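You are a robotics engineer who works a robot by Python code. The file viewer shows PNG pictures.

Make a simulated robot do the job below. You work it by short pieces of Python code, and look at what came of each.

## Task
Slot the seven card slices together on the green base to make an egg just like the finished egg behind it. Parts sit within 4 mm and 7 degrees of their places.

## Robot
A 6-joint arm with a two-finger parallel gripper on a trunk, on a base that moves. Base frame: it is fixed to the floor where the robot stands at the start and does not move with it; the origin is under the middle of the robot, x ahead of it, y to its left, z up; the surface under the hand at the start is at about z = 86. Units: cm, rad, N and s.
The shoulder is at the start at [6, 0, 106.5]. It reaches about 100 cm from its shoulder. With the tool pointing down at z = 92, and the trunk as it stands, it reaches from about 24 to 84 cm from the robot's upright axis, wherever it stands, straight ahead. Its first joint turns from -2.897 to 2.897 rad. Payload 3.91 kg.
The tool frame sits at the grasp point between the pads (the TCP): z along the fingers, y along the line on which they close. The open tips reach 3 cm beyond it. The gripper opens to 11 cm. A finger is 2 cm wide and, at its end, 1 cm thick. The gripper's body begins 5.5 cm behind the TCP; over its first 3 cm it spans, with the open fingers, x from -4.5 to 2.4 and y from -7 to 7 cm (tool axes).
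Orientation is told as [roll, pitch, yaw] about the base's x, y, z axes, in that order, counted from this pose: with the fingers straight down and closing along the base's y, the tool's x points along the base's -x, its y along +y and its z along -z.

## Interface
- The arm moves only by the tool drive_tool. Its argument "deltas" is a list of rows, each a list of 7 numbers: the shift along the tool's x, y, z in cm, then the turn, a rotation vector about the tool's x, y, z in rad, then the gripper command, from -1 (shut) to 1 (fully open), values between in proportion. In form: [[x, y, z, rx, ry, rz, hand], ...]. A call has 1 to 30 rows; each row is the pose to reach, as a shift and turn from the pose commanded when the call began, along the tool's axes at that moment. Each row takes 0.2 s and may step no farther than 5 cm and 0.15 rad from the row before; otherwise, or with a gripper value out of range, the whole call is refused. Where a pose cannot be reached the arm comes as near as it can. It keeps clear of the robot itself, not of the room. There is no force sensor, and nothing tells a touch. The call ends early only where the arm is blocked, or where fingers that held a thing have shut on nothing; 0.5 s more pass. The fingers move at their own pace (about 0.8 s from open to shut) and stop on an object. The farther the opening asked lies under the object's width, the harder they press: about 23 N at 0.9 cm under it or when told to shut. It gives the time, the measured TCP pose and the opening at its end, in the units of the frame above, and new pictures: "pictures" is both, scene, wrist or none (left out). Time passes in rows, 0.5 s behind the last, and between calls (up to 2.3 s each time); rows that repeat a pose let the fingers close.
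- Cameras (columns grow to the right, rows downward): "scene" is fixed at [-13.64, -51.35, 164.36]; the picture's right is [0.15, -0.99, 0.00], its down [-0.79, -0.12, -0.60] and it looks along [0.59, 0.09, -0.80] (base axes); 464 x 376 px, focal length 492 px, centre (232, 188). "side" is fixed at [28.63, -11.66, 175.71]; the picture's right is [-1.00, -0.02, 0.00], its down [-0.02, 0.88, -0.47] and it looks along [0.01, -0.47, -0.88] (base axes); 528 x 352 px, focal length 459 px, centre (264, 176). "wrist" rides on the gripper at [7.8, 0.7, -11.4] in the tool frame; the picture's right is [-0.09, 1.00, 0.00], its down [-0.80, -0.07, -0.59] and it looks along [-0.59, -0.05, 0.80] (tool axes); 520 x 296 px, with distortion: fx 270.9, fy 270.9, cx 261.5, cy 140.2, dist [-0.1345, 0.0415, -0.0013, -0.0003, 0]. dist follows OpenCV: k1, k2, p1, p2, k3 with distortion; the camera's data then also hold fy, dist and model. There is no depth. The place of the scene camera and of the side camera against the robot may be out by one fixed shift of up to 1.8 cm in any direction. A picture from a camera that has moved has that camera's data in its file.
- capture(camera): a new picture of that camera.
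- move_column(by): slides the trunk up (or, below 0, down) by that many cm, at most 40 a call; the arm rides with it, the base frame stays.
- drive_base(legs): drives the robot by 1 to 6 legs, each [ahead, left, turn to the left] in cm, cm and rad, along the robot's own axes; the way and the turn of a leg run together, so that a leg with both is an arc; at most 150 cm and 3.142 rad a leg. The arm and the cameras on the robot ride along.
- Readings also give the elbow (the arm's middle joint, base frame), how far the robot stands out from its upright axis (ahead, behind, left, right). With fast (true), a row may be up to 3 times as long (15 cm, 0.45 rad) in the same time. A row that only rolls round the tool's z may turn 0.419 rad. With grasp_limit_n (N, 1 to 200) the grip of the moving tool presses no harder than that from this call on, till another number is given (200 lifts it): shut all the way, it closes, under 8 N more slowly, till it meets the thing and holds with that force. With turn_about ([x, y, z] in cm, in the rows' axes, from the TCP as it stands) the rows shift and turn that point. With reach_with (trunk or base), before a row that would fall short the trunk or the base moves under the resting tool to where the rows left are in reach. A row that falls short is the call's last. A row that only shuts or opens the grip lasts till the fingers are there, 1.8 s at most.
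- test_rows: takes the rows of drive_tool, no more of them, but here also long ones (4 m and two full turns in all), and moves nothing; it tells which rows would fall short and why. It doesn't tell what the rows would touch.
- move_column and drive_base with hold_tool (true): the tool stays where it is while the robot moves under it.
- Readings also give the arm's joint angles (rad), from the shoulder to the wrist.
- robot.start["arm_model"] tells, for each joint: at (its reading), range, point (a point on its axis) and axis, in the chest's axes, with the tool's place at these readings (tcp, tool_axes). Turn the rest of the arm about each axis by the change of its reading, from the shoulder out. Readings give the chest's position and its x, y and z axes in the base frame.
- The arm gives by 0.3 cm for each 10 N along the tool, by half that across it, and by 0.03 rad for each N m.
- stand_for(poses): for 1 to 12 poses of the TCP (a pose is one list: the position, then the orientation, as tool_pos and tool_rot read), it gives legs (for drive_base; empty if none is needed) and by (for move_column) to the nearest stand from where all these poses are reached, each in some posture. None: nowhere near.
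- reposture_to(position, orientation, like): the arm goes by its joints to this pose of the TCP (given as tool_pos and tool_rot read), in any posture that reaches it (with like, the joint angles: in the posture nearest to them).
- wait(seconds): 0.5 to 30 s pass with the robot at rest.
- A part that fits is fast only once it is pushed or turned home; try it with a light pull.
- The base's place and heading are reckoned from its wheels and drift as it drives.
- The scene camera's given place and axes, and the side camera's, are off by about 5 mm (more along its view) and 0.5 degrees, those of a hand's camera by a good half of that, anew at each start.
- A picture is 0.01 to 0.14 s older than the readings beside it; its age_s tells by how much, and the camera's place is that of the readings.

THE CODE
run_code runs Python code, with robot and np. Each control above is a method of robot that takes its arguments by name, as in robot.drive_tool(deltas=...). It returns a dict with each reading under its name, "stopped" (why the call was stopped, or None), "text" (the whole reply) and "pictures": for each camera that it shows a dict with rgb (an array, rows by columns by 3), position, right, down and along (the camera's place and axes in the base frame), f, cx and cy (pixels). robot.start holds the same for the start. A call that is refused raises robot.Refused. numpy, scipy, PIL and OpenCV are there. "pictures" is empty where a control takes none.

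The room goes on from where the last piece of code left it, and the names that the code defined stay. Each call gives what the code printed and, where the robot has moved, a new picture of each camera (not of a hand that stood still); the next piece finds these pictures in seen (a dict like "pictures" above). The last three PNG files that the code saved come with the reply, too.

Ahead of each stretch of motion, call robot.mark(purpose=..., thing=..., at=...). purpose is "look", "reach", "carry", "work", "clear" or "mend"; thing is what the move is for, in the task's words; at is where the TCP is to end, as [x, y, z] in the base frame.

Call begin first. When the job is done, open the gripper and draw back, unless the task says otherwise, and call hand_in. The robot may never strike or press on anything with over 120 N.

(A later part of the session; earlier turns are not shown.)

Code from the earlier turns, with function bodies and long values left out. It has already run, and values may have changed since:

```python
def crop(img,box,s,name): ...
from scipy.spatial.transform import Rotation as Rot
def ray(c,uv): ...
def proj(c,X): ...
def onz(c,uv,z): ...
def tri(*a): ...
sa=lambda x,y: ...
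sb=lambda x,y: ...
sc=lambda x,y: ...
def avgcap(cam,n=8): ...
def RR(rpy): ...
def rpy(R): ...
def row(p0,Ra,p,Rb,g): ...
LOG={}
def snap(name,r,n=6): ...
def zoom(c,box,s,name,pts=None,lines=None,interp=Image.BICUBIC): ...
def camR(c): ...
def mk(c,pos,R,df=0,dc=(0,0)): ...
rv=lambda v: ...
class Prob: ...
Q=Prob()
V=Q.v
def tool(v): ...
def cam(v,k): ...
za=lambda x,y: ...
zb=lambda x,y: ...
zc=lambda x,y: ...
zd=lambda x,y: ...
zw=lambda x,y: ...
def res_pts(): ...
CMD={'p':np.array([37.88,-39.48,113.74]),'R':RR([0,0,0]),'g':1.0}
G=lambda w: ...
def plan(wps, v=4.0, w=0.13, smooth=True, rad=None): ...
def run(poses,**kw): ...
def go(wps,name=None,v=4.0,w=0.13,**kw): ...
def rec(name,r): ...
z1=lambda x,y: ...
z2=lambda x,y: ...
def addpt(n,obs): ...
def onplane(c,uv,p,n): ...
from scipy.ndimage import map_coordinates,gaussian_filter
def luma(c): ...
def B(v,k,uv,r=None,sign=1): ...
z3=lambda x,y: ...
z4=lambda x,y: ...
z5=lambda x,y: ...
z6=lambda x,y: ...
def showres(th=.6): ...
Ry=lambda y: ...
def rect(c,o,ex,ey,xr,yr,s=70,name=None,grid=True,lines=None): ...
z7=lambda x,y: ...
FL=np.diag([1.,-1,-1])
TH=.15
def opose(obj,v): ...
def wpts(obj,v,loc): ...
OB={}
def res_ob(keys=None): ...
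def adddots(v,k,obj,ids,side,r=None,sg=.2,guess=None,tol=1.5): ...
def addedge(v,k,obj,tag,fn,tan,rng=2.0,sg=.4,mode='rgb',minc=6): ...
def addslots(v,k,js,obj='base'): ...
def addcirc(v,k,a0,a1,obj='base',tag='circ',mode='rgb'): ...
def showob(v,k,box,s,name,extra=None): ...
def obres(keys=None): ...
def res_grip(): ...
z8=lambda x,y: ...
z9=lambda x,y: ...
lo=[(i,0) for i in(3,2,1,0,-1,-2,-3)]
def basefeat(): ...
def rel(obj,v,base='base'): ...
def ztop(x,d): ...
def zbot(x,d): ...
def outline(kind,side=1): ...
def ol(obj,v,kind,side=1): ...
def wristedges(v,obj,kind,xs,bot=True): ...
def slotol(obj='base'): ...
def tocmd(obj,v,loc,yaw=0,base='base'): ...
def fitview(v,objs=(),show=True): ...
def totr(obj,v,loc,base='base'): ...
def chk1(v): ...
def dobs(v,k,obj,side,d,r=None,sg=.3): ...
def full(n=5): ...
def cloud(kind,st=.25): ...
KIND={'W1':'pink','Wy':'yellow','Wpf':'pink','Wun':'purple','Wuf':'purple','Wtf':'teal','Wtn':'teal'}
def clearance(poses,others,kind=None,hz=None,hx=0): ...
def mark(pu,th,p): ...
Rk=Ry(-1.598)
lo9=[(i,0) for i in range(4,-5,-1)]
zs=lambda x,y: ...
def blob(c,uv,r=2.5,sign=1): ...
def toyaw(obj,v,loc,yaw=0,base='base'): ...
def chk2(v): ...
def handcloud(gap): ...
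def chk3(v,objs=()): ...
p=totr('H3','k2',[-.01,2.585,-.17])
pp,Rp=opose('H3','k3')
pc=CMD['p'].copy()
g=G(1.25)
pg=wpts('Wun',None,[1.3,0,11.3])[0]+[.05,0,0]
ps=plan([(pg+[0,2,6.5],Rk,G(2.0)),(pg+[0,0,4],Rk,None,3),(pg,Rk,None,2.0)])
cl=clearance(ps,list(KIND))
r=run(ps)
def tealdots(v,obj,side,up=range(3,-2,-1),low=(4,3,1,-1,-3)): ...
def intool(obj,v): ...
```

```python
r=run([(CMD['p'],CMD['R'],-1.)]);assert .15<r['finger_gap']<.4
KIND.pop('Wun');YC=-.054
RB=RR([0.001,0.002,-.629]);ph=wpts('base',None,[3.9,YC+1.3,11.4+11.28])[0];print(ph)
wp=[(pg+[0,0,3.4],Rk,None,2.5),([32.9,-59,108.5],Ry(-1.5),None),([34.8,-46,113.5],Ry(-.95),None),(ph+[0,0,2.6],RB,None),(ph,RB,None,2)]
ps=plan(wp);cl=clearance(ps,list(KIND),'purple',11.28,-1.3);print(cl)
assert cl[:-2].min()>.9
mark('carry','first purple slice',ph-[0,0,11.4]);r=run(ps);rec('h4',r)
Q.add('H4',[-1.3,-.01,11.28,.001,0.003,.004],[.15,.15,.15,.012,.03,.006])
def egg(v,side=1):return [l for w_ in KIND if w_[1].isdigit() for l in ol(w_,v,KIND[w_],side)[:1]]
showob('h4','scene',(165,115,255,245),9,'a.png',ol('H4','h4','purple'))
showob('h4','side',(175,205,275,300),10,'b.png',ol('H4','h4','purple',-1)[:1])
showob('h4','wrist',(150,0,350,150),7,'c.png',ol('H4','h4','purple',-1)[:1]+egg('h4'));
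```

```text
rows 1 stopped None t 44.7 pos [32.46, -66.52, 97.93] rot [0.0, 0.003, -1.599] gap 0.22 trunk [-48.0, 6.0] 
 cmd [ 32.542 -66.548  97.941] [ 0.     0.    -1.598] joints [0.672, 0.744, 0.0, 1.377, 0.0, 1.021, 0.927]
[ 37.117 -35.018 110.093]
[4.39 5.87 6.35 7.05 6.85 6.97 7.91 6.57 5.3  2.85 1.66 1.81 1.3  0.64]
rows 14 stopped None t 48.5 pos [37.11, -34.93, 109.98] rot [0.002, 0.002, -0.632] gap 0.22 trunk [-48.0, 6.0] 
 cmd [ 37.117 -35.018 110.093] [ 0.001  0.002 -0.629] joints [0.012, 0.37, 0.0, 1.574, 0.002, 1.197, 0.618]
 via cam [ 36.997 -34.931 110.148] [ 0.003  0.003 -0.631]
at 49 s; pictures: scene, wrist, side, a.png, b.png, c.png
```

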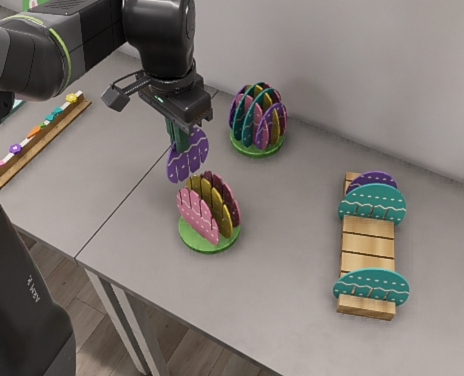

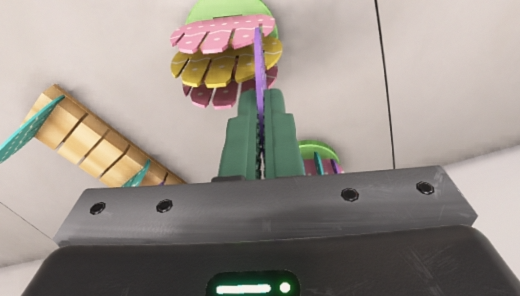

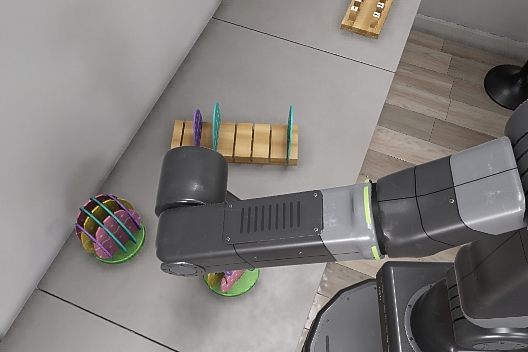

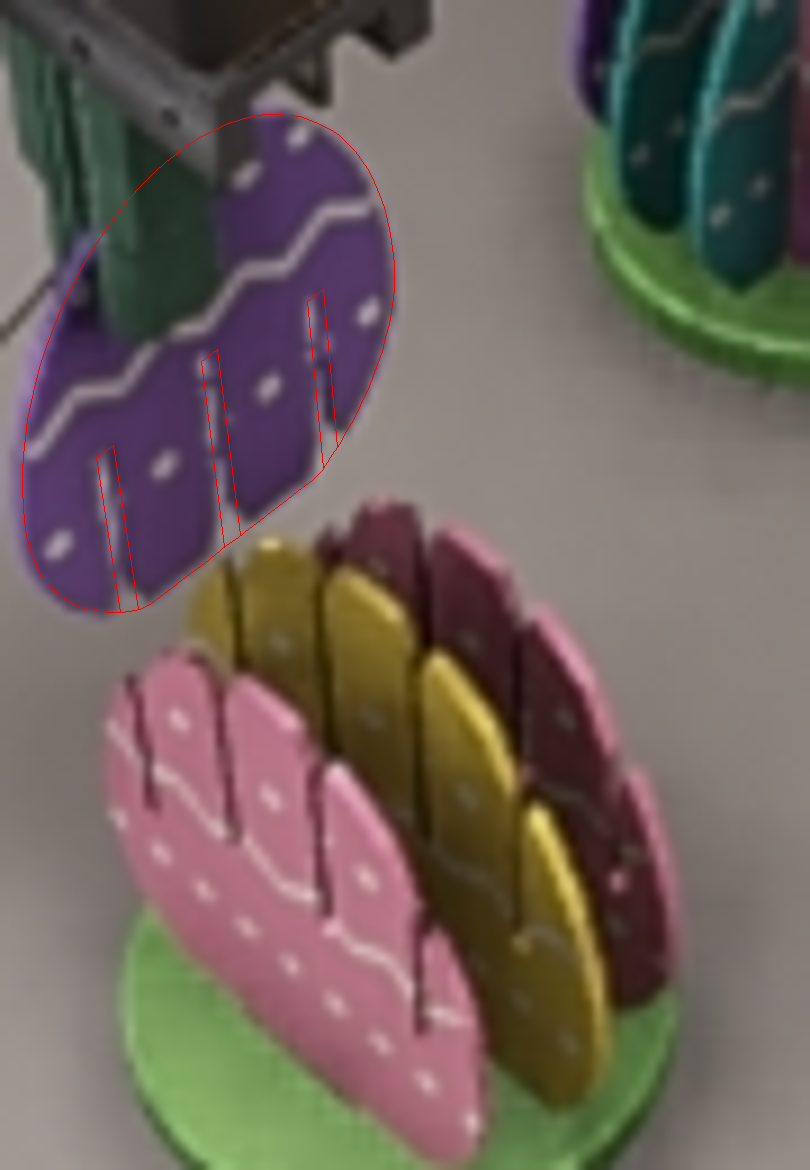

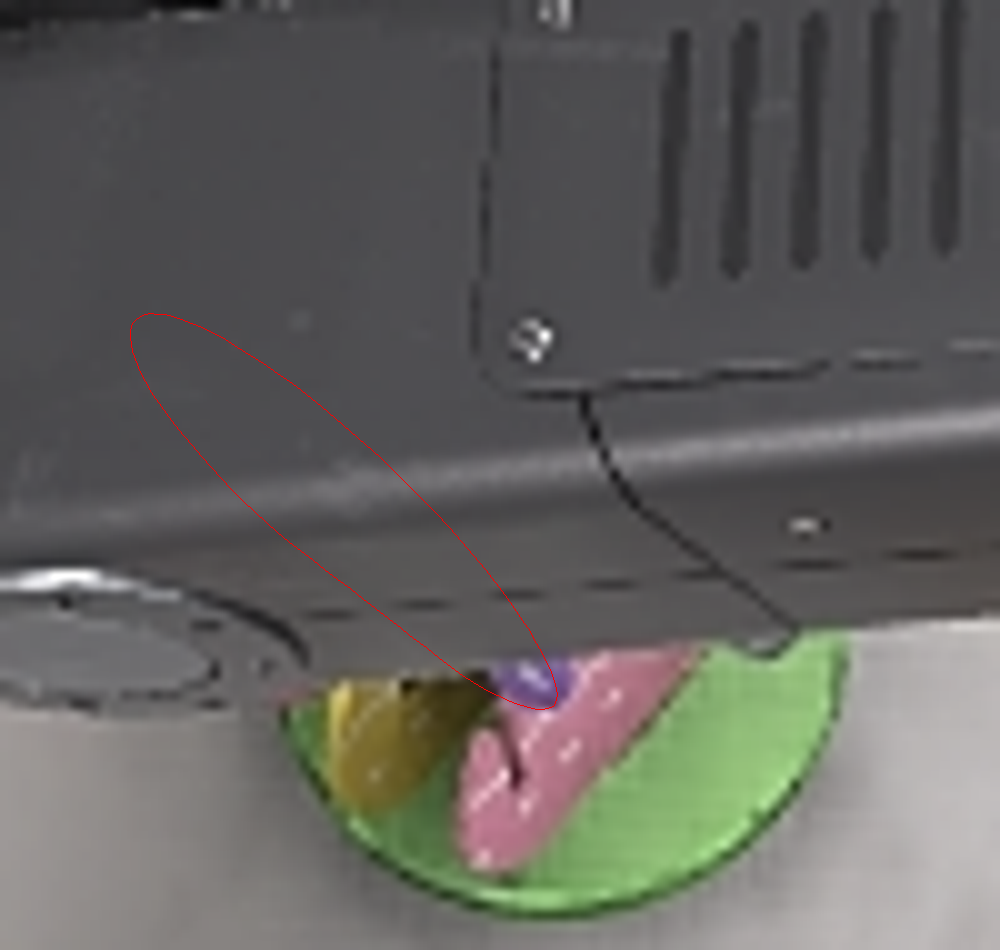

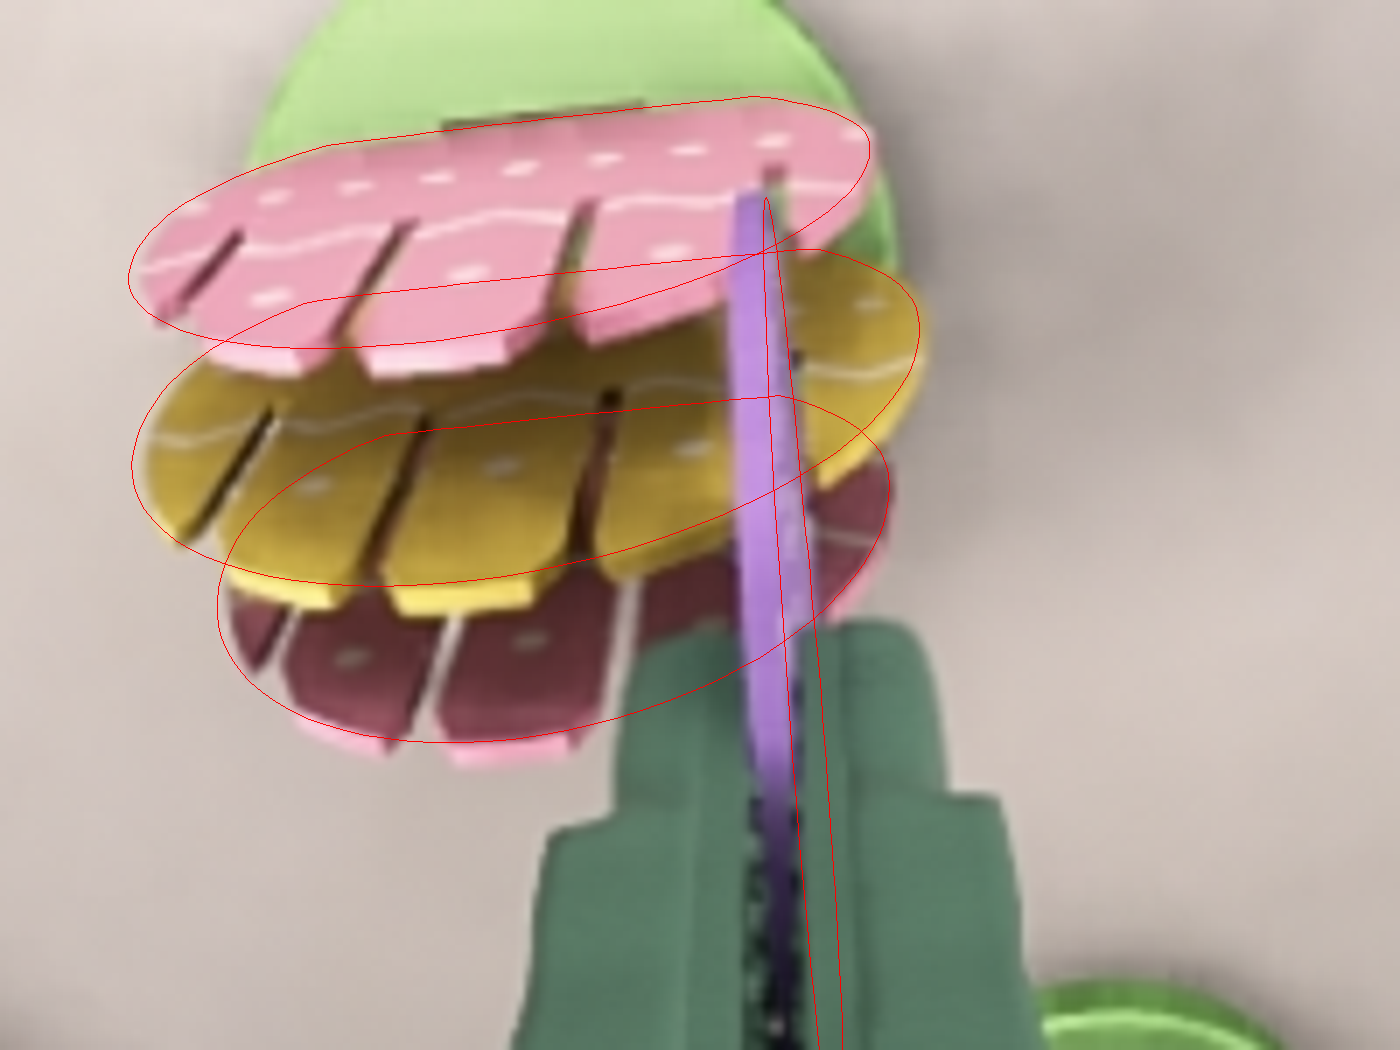

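```python
def dotplane(c,obj,v,loc,rng=.3):
    # centroid of a painted dot, measured in the slice's own plane
    p,R=opose(obj,v);g=np.arange(-.5,.501,.025);gx,gz=np.meshgrid(g,g);rr=np.hypot(gx,gz/1.15);l=np.array(loc,float)
    Y=c['img']@np.array([.15,.5,.35])
    for it in range(6):
        uv=proj(c,p+(l+np.c_[gx.ravel(),0*gx.ravel(),gz.ravel()*1.3])@R.T);a=map_coordinates(Y,[uv[:,1]-.5,uv[:,0]-.5],order=1,mode='nearest').reshape(gx.shape)
        bg=np.median(a[(rr>.38)&(rr<.5)]);pk=a[rr<.3].max();w=np.clip(a-(bg+.4*(pk-bg)),0,None)*(rr<.42)
        if pk-bg<6 or w.sum()<=0:return None
        l=l+[(w*gx).sum()/w.sum(),0,1.3*(w*gz).sum()/w.sum()]
    return proj(c,p+R@l)[0]
def wdots(v,obj,ids,side=1,sg=.25,k='wrist'):
    c=cam(v,k);f=lambda ids:np.array([[1.3*i,side*TH,V['dots'][j]] for i,j in ids]);o=[(i,dotplane(c,obj,v,l)) for i,l in zip(ids,f(ids))];o=[(i,u) for i,u in o if u is not None and u[1]>3]
    OB.pop((v,k,obj,'dots'),None)
    if o:ii=[i for i,u in o];OB[(v,k,obj,'dots')]=(v,k,obj,lambda:f(ii),np.array([u for i,u in o]),None,sg)
up3=[(2,1),(0,1),(-2,1)]
def chkB(v,Hn,kind,sids,wids,objs=(),box=(165,125,255,245),xs=(1.5,2.2,2.8,3.3,3.7)):
    for it in range(3):
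        if sids:adddots(v,'scene',Hn,sids,1,tol=1.25 if it==0 else .25)
        if it:
            for w_,ids in wids.items():wdots(v,w_,ids)
            if Hn in objs:wristedges(v,Hn,kind,list(xs),bot=False)
        o=Q.solve(lambda:res_ob(lambda k:k[0]==v)+res_grip(),['t_'+v]+list(objs),n=8)
    print(o.cost,V['t_'+v],V[Hn],'err',tool(v)[0]-LOG[v]['cmd']['p']);obres(lambda k:k[0]==v)
    print(rel(Hn,v));showob(v,'scene',box,8,'b.png');showob(v,'wrist',(130,0,390,180),5,'c.png',egg(v))
sid=[(3,0),(1,0),(-1,0),(-3,0),(-1,1)]
wid={'W3':lo+up3,'W2':up3,'W1':up3[1:]}
chkB('h4','H4','purple',sid,wid,['H4'],xs=(2.4,2.8,3.1,3.4,3.7))
p,R=opose('H4','h4');rect(cam('h4','scene'),p+R[:,1]*.15,R[:,0],R[:,2],(-6,6),(-2,11),60,name='a.png');
```

```text
45.31450289647746 [-0.074 -0.027 -0.001 -0.001  0.001  0.001] [-1.276  0.036 11.215 -0.003  0.001  0.005] err [-0.081  0.061 -0.115]
('h4', 'scene', 'H4', 'dots') 5 mean [0.01 0.01] rms 0.06
('h4', 'wrist', 'W3', 'dots') 10 mean [-0.03  0.02] rms 0.08
('h4', 'wrist', 'W2', 'dots') 3 mean [-2.94 -0.33] rms 3.76
('h4', 'wrist', 'W1', 'dots') 2 mean [0.13 0.14] rms 0.18
('h4', 'wrist', 'H4', 'topL') 5 mean -0.01 rms 0.11
(array([ 3.939,  0.091, 11.348]), array([-0.219, -0.029, 90.044]))
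at 49 s; pictures: b.png, c.png, a.png
```

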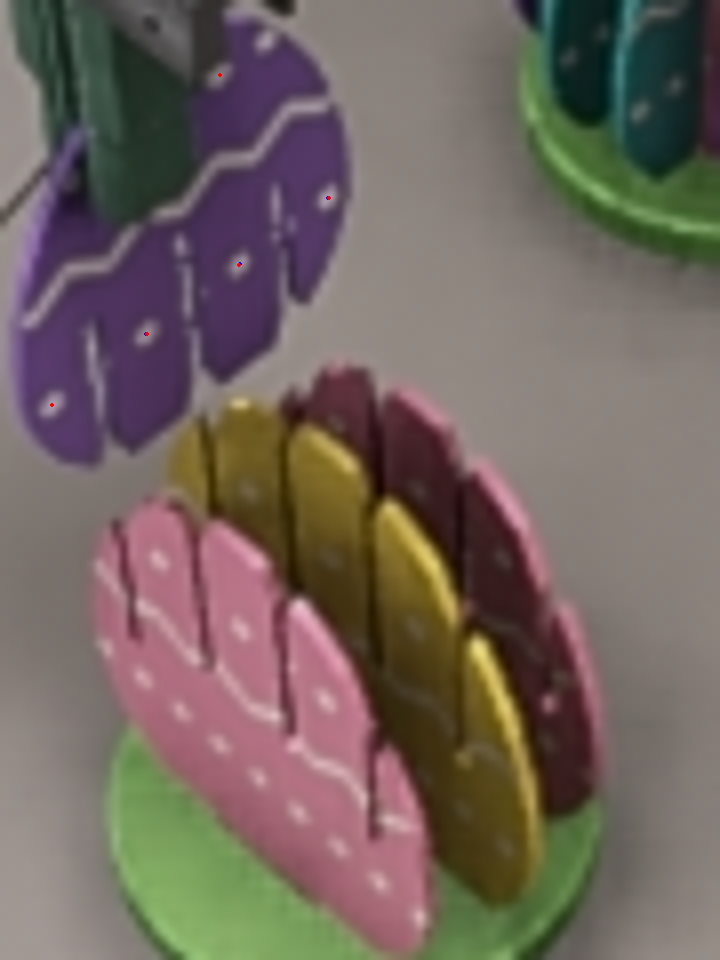

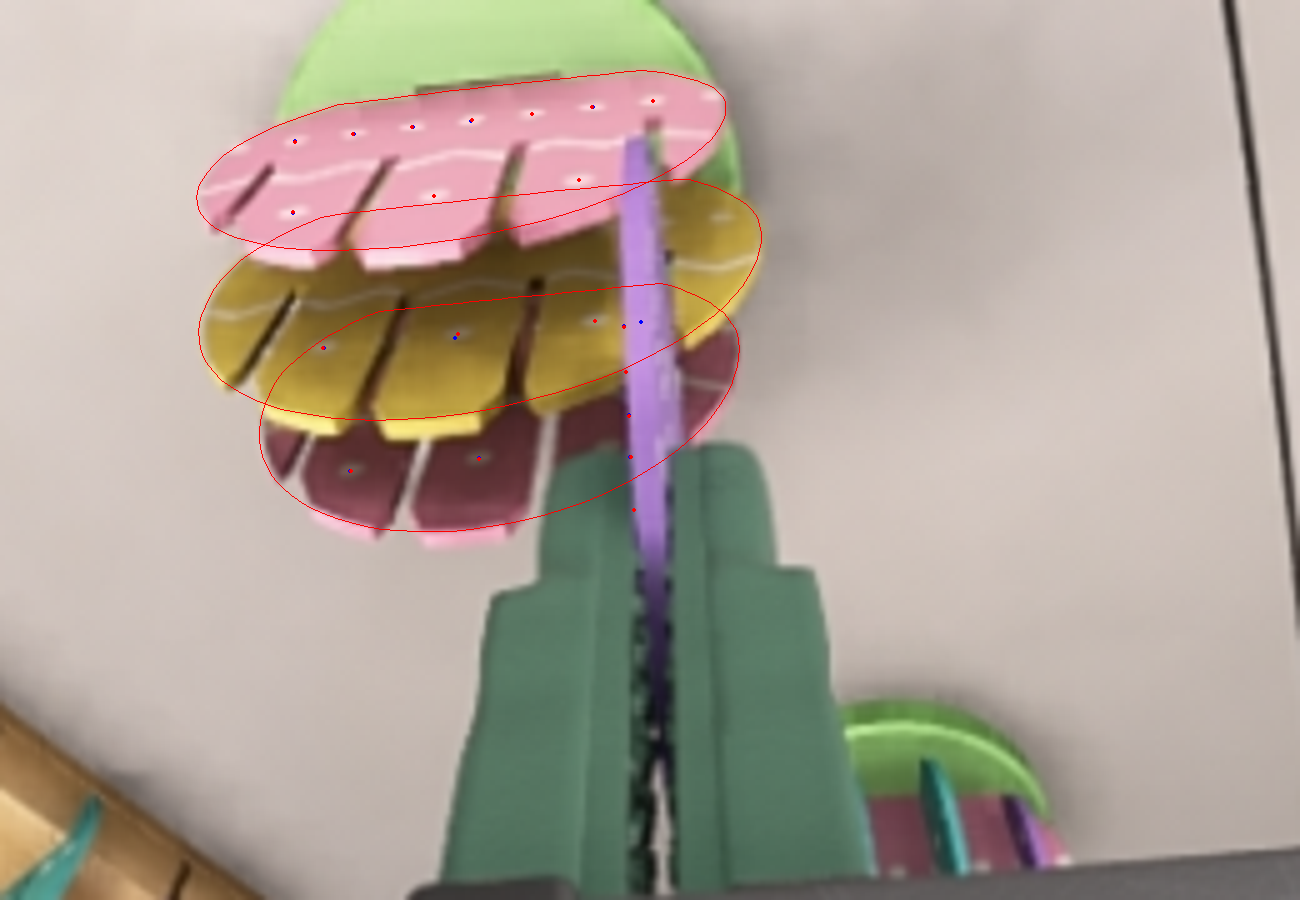

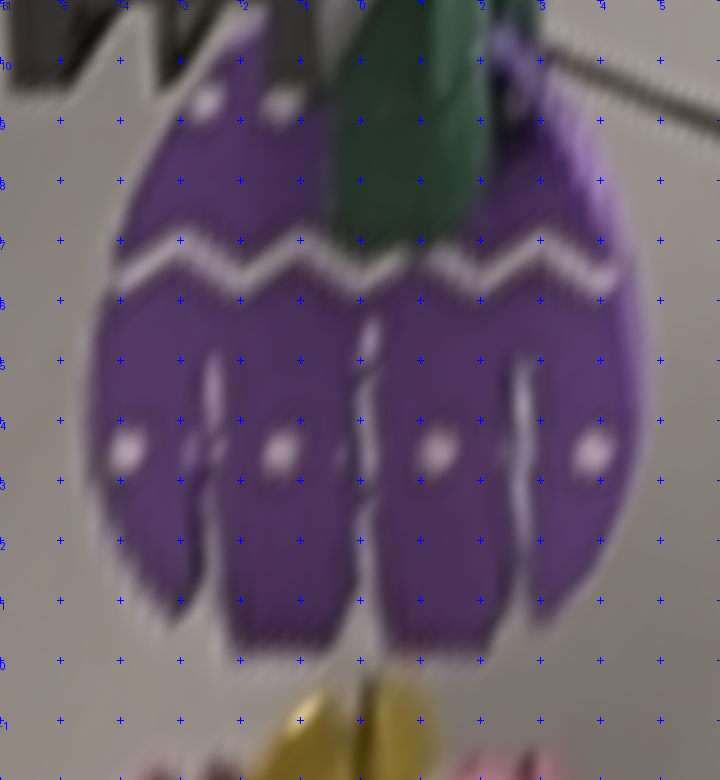

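```python
_dp=dotplane
def dotplane(c,obj,v,loc):
    u=_dp(c,obj,v,loc)
    return None if u is None or np.linalg.norm(u-proj(c,wpts(obj,v,loc))[0])>4.5 else u
wid={'W3':lo+up3,'W2':up3[1:],'W1':up3[1:]}
chkB('h4','H4','purple',sid,wid,['H4'],xs=(2.4,2.8,3.1,3.4,3.7))
r=run([(totr('H4','h4',[3.9,YC,z]),CMD['R'],-1.) for z in(11.0,10.4,9.8,9.2,8.6,8.0,7.6)]);rec('l1',r)
chkB('l1','H4','purple',sid,wid)
```

```text
8.134632339902755 [-0.07  -0.023  0.01  -0.001  0.001  0.001] [-1.278  0.034 11.231 -0.003  0.001  0.006] err [-0.077  0.065 -0.104]
('h4', 'scene', 'H4', 'dots') 5 mean [0.01 0.01] rms 0.06
('h4', 'wrist', 'W3', 'dots') 10 mean [-0.05  0.01] rms 0.08
('h4', 'wrist', 'W2', 'dots') 2 mean [ 0.16 -0.4 ] rms 0.47
('h4', 'wrist', 'W1', 'dots') 2 mean [0.11 0.1 ] rms 0.16
('h4', 'wrist', 'H4', 'topL') 5 mean -0.01 rms 0.11
(array([ 3.942,  0.089, 11.343]), array([-0.204, -0.033, 90.04 ]))
rows 7 stopped None t 50.4 pos [37.3, -35.15, 106.4] rot [0.002, 0.002, -0.632] gap 0.22 trunk [-48.0, 6.0] 
 cmd [ 37.209 -35.135 106.35 ] [ 0.001  0.002 -0.629] joints [0.016, 0.421, 0.0, 1.625, 0.002, 1.098, 0.613]
 via cam [ 37.156 -35.046 106.455] [ 0.004  0.002 -0.632]
17.396087074779185 [-0.14   0.019 -0.09  -0.     0.001  0.001] [-1.278  0.034 11.231 -0.003  0.001  0.006] err [-0.049  0.004 -0.04 ]
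('l1', 'scene', 'H4', 'dots') 5 mean [-0.05 -0.01] rms 0.15
('l1', 'wrist', 'W3', 'dots') 10 mean [-0.07 -0.  ] rms 0.1
('l1', 'wrist', 'W2', 'dots') 2 mean [ 0.52 -0.61] rms 0.76
('l1', 'wrist', 'W1', 'dots') 1 mean [0.45 0.08] rms 0.32
(array([ 3.874, -0.104,  7.662]), array([-0.239, -0.077, 90.037]))
at 50 s; pictures: scene, wrist, side, b.png, c.png
```

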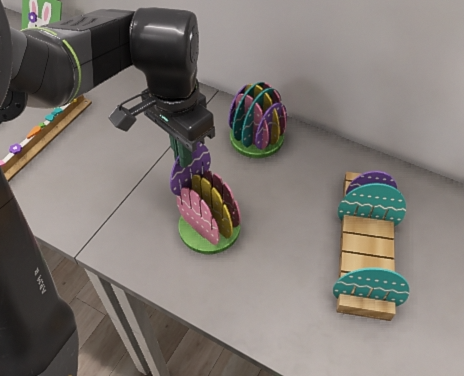

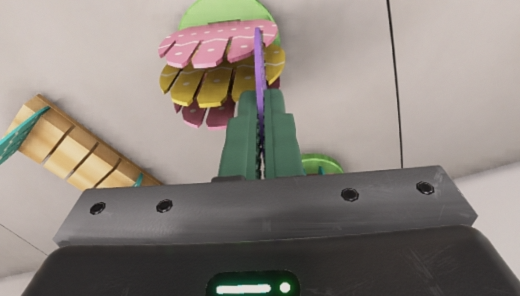

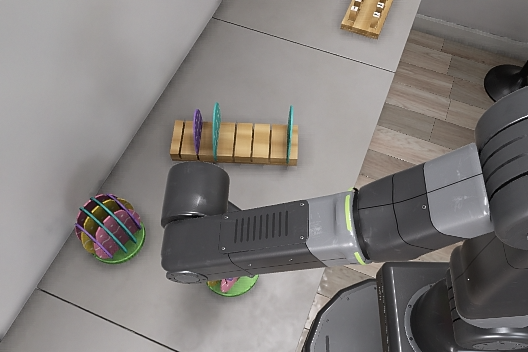

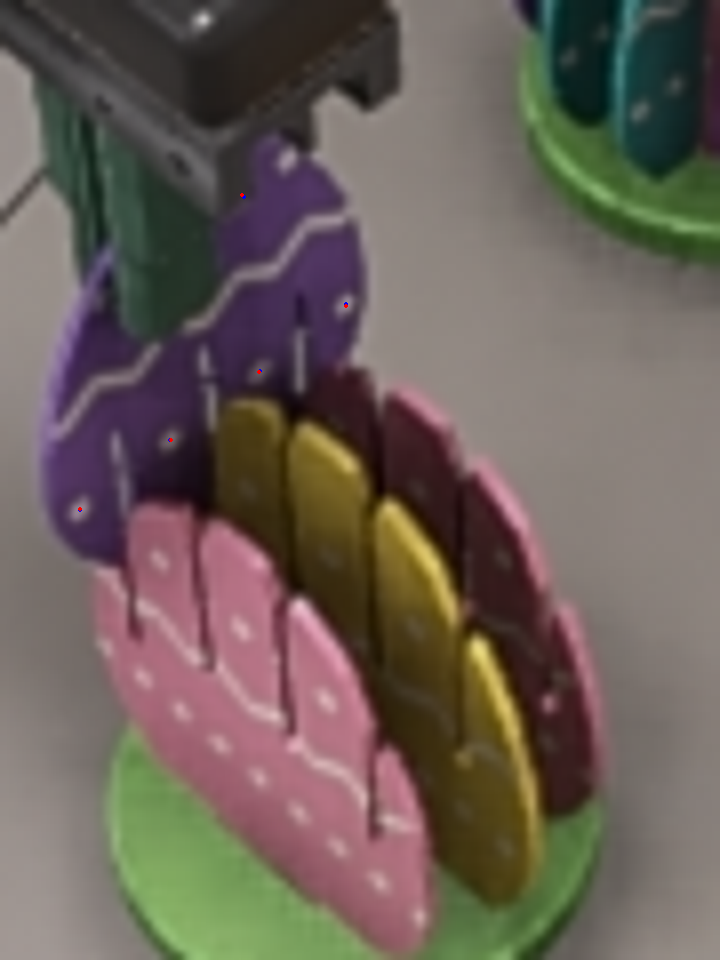

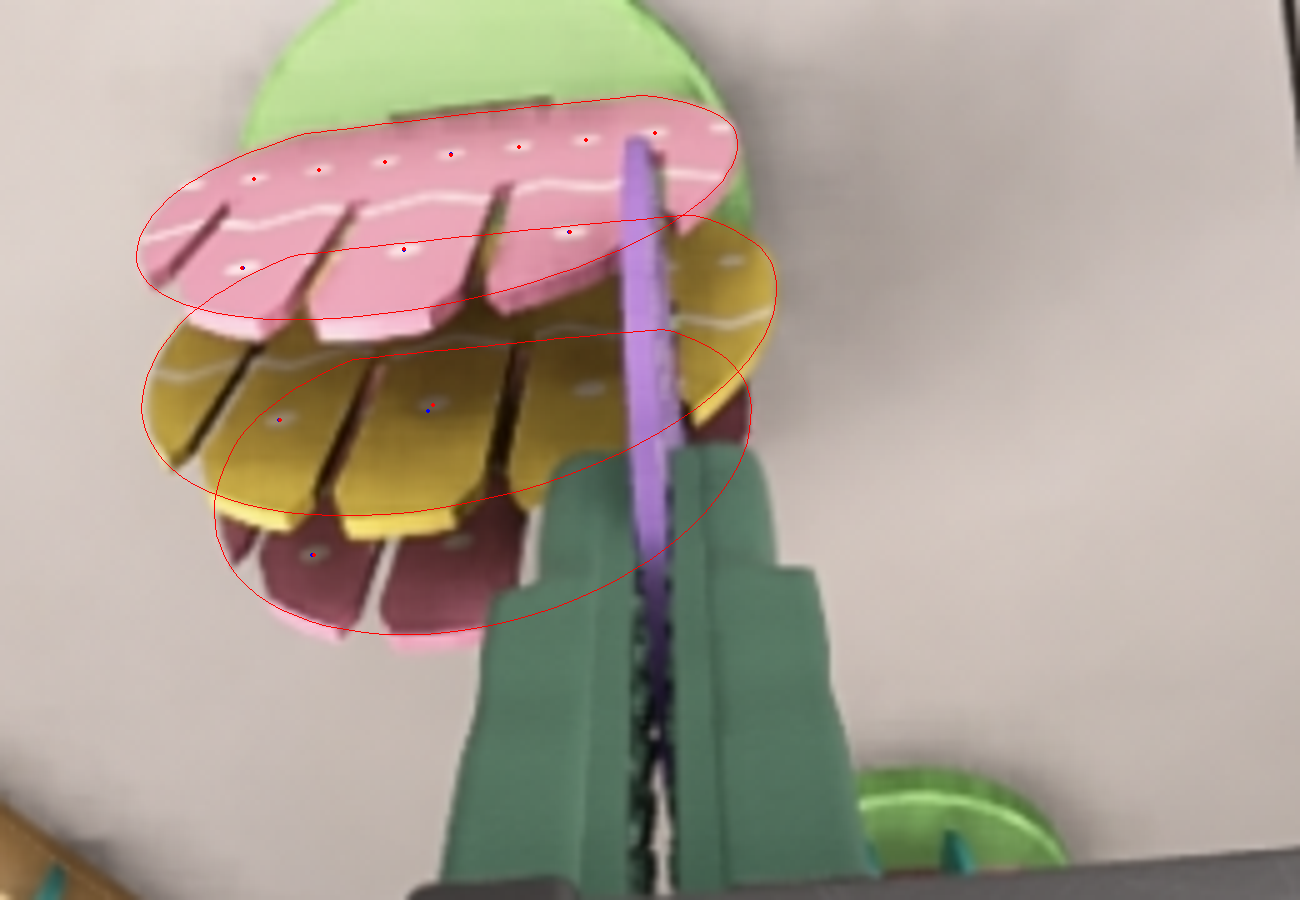

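```python
r=run([(totr('H4','l1',[3.89,YC,z]),CMD['R'],-1.) for z in(7.0,5.9,4.8,3.9,3.2,2.7)]);rec('l2',r)
wid={'W3':lo[1:]+up3,'W2':up3[2:],'W1':up3[2:]}
chkB('l2','H4','purple',[(-1,1)],wid)
```

```text
rows 6 stopped None t 51.9 pos [37.28, -35.03, 101.35] rot [0.0, 0.002, -0.632] gap 0.22 trunk [-48.0, 6.0] 
 cmd [ 37.178 -35.093 101.388] [ 0.001  0.002 -0.629] joints [0.016, 0.496, 0.0, 1.688, 0.003, 0.96, 0.613]
 via cam [ 37.047 -35.143 101.524] [ 0.002  0.002 -0.629]
7.058551780584687 [-0.165  0.009 -0.009 -0.001  0.001  0.   ] [-1.278  0.034 11.231 -0.003  0.001  0.006] err [-0.062  0.072 -0.047]
('l2', 'scene', 'H4', 'dots') 1 mean [-0.05 -0.06] rms 0.05
('l2', 'wrist', 'W3', 'dots') 9 mean [-0.03  0.  ] rms 0.14
('l2', 'wrist', 'W2', 'dots') 1 mean [ 0.17 -0.1 ] rms 0.14
(array([ 3.91 , -0.009,  2.694]), array([-0.103, -0.049, 90.009]))
at 52 s; pictures: scene, wrist, side, b.png, c.png
```

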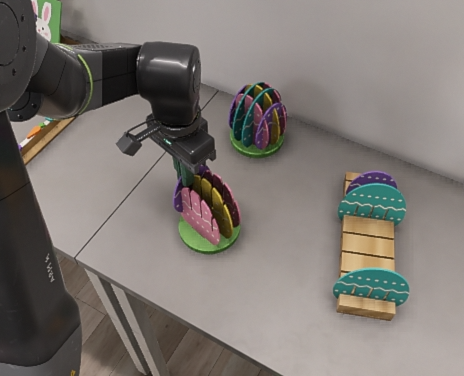

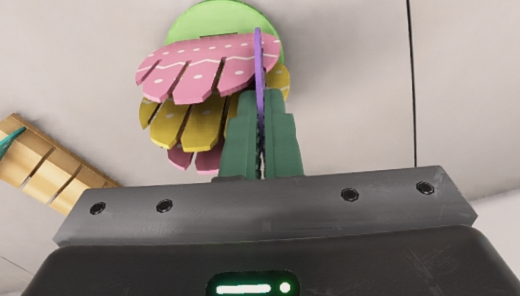

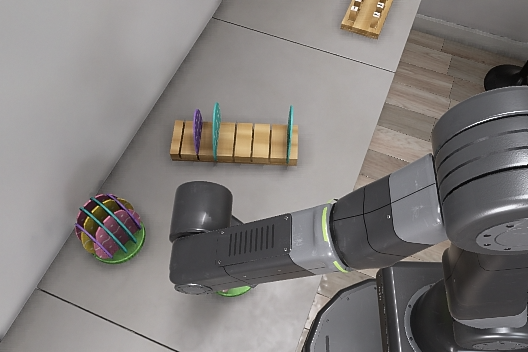

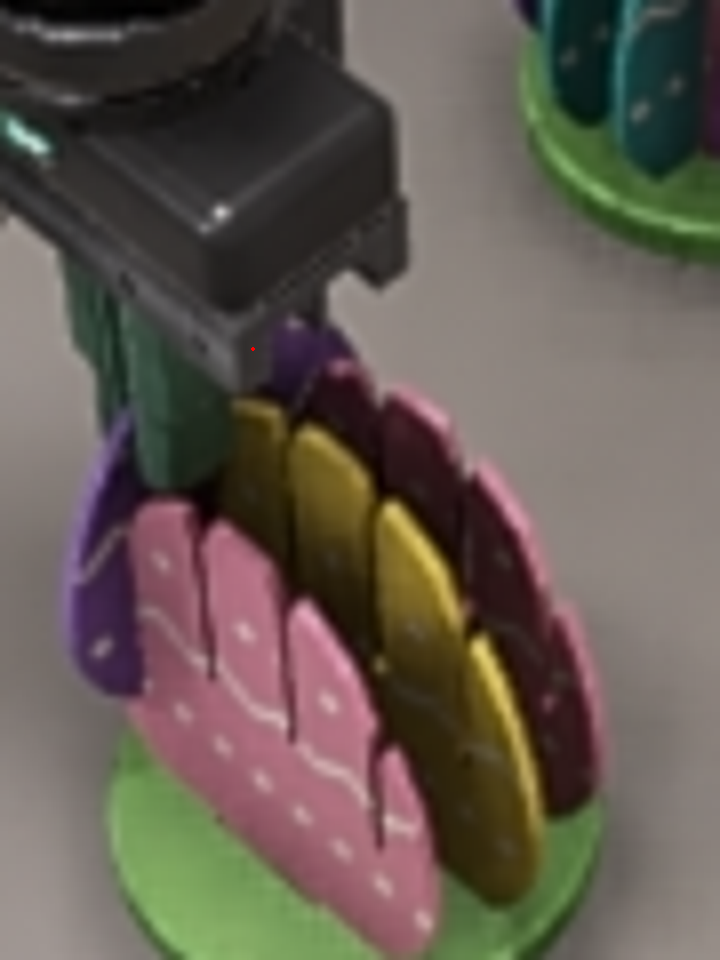

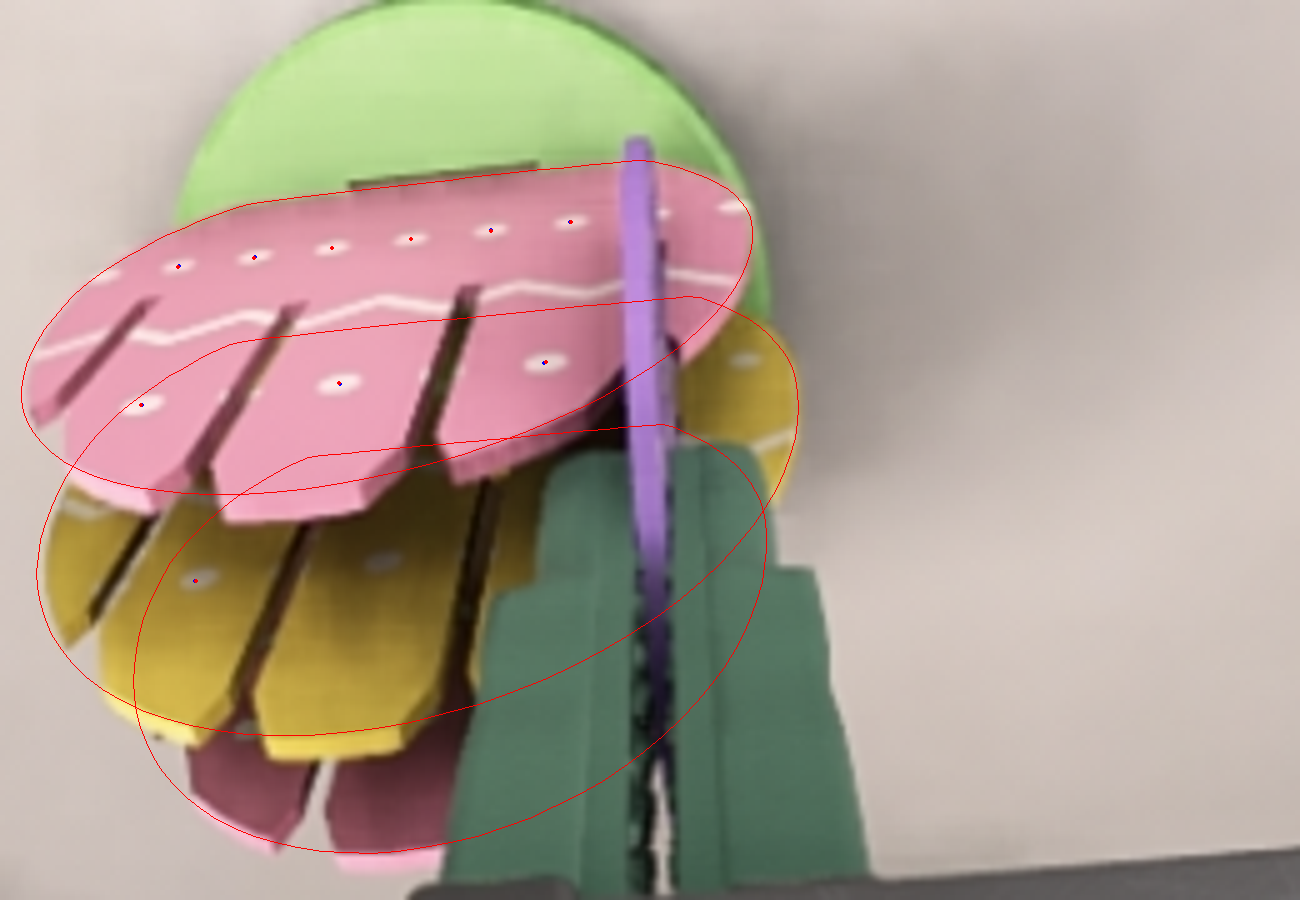

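```python
wid={'W3':lo[1:]+up3,'W2':up3[2:]}
chkB('l2','H4','purple',[(3,0)],wid)
mark('work','first purple slice',totr('H4','l2',[3.9,-.04,-.15]))
r=run([(totr('H4','l2',[3.9,-.04,z]),CMD['R'],-1.) for z in(2.2,1.5,.8,.25,-.15)]);rec('l3',r)
chkB('l3','H4','purple',[(3,0)],wid)
```

```text
10.097393271184533 [-0.161 -0.005 -0.039 -0.001  0.001  0.   ] [-1.278  0.034 11.231 -0.003  0.001  0.006] err [-0.059  0.058 -0.077]
('l2', 'scene', 'H4', 'dots') 1 mean [-0.41 -0.32] rms 0.37
('l2', 'wrist', 'W3', 'dots') 9 mean [ 0.   -0.01] rms 0.16
('l2', 'wrist', 'W2', 'dots') 1 mean [ 0.13 -0.02] rms 0.09
(array([ 3.9  , -0.019,  2.663]), array([-0.099, -0.052, 90.017]))
rows 5 stopped None t 53.2 pos [37.36, -34.95, 98.63] rot [0.0, 0.0, -0.632] gap 0.22 trunk [-48.0, 6.0] 
 cmd [ 37.195 -35.106  98.575] [ 0.001  0.002 -0.629] joints [0.014, 0.545, 0.0, 1.714, 0.0, 0.883, 0.618]
 via cam [ 37.144 -35.045  98.642] [ 0.    -0.    -0.631]
14.507338862313034 [-0.226 -0.069 -0.007 -0.001  0.     0.   ] [-1.278  0.034 11.231 -0.003  0.001  0.006] err [-0.061  0.087  0.048]
('l3', 'scene', 'H4', 'dots') 1 mean [-0.29 -0.36] rms 0.33
('l3', 'wrist', 'W3', 'dots') 9 mean [0.03 0.02] rms 0.16
('l3', 'wrist', 'W2', 'dots') 1 mean [-0.2  -0.44] rms 0.34
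(array([ 3.928, -0.048, -0.022]), array([-0.132,  0.081, 90.013]))
at 53 s; pictures: scene, wrist, side, b.png, c.png
```

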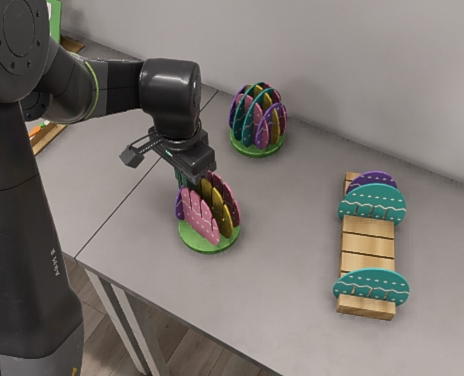

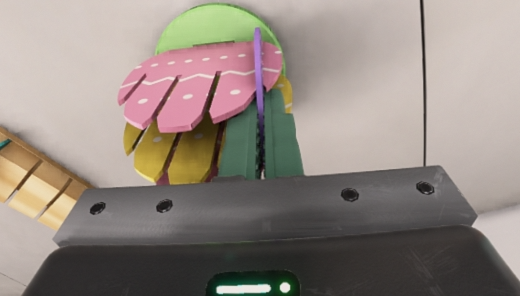

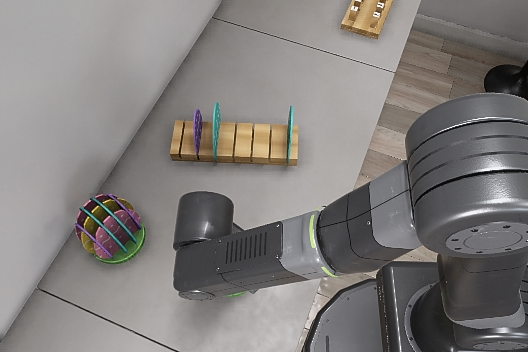

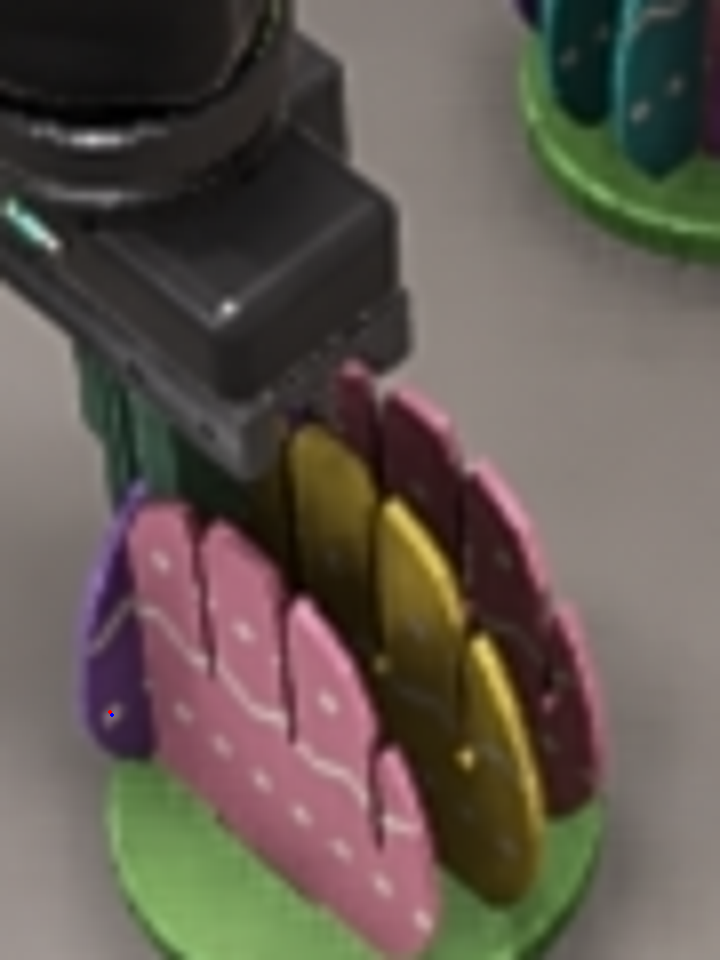

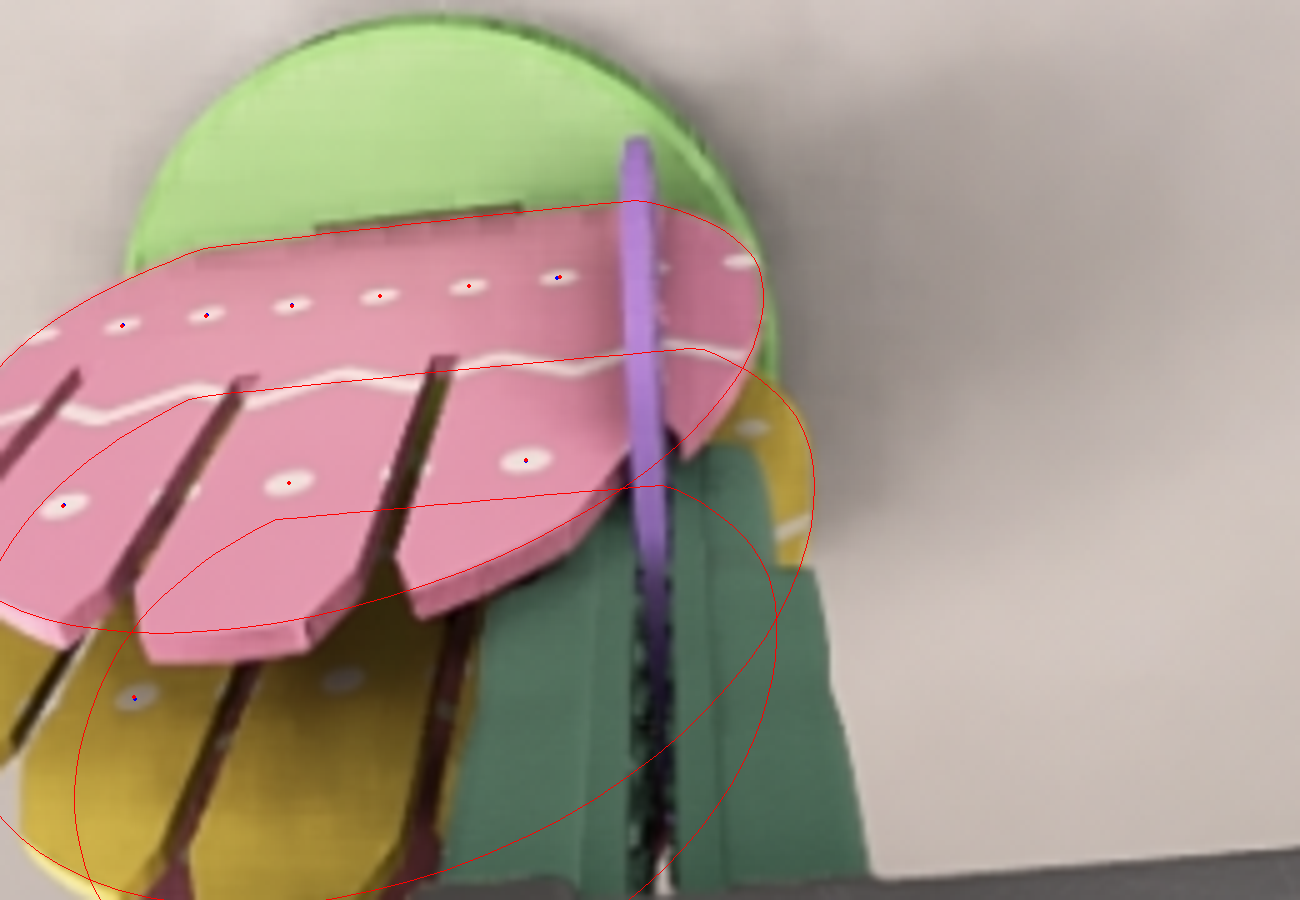

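```python
def placed(Hn,Wn,v,kind):
    pp,Rp=opose(Hn,v);Q.add(Wn,np.r_[pp,0,0,V['base'][3]+np.pi/2],[.1,.1,.3,.03,.03,.03]);KIND[Wn]=kind
def letgo(th,name,up=7):
    pc=CMD['p'].copy();mark('clear',th,pc+[0,0,up]);g=G(1.25)
    r=run([(pc,CMD['R'],g)]+[(pc+[0,0,z],CMD['R'],g) for z in(.8,2.6,5,up)]);rec(name,r);assert r['finger_gap']>1 and not r['stopped'];return r
def reach(Wn,hz,th,name,gap=2.0):
    global pg
    pg=wpts(Wn,None,[1.3,0,1.5])[0]+[.05,0,hz-1.5];print(pg)
    d=CMD['p']-pg;d[2]=0;d/=np.linalg.norm(d);zz=max(105.0,pg[2]+5.3)
    ps=plan([(np.r_[(pg+2*d)[:2],zz],Rk,G(gap)),(pg+[0,0,3.6],Rk,None,3),(pg,Rk,None,2.0)]);cl=clearance(ps,list(KIND));print(cl)
    assert cl.min()>.6
    mark('reach',th,pg);r=run(ps);rec(name,r)
placed('H4','W4','l3','purple');letgo('first purple slice','r4')
reach('Wuf',11.3,'second purple slice','a5')
showob('r4','scene',(165,155,250,255),9,'b.png',ol('W3','r4','pink')[:1]+ol('W4','r4','purple')[:1]);
showob('r4','wrist',(130,0,390,180),5,'c.png',egg('r4'))
showob('a5','wrist',(0,0,400,180),3.8,'a.png',ol('Wuf','a5','purple')[:1]+ol('Wtn','a5','teal',-1)[:1]+ol('Wtf','a5','teal',-1)[:1]);
```

```text
rows 5 stopped None t 54.9 pos [37.17, -35.17, 105.62] rot [0.0, 0.001, -0.632] gap 1.24 trunk [-48.0, 6.0] 
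 cmd [ 37.195 -35.106 105.575] [ 0.001  0.002 -0.629] joints [0.017, 0.428, 0.0, 1.639, 0.0, 1.075, 0.613]
 via cam [ 36.985 -35.251 105.646] [ 0.     0.001 -0.63 ]
[ 44.548 -66.853  97.902]
[2.3  2.13 3.08 4.85 7.89 8.19 5.59 3.77 2.39 1.06 0.94 0.94]
rows 12 stopped None t 58.3 pos [44.41, -66.77, 98.01] rot [-0.001, 0.001, -1.598] gap 2.03 trunk [-48.0, 6.0] 
 cmd [ 44.548 -66.853  97.902] [ 0.     0.    -1.598] joints [0.557, 0.92, 0.0, 1.031, 0.002, 1.189, 1.042]
 via cam [ 44.32  -66.907  97.967] [-0.    -0.001 -1.599]
at 58 s; pictures: scene, wrist, side, b.png, c.png, a.png
```

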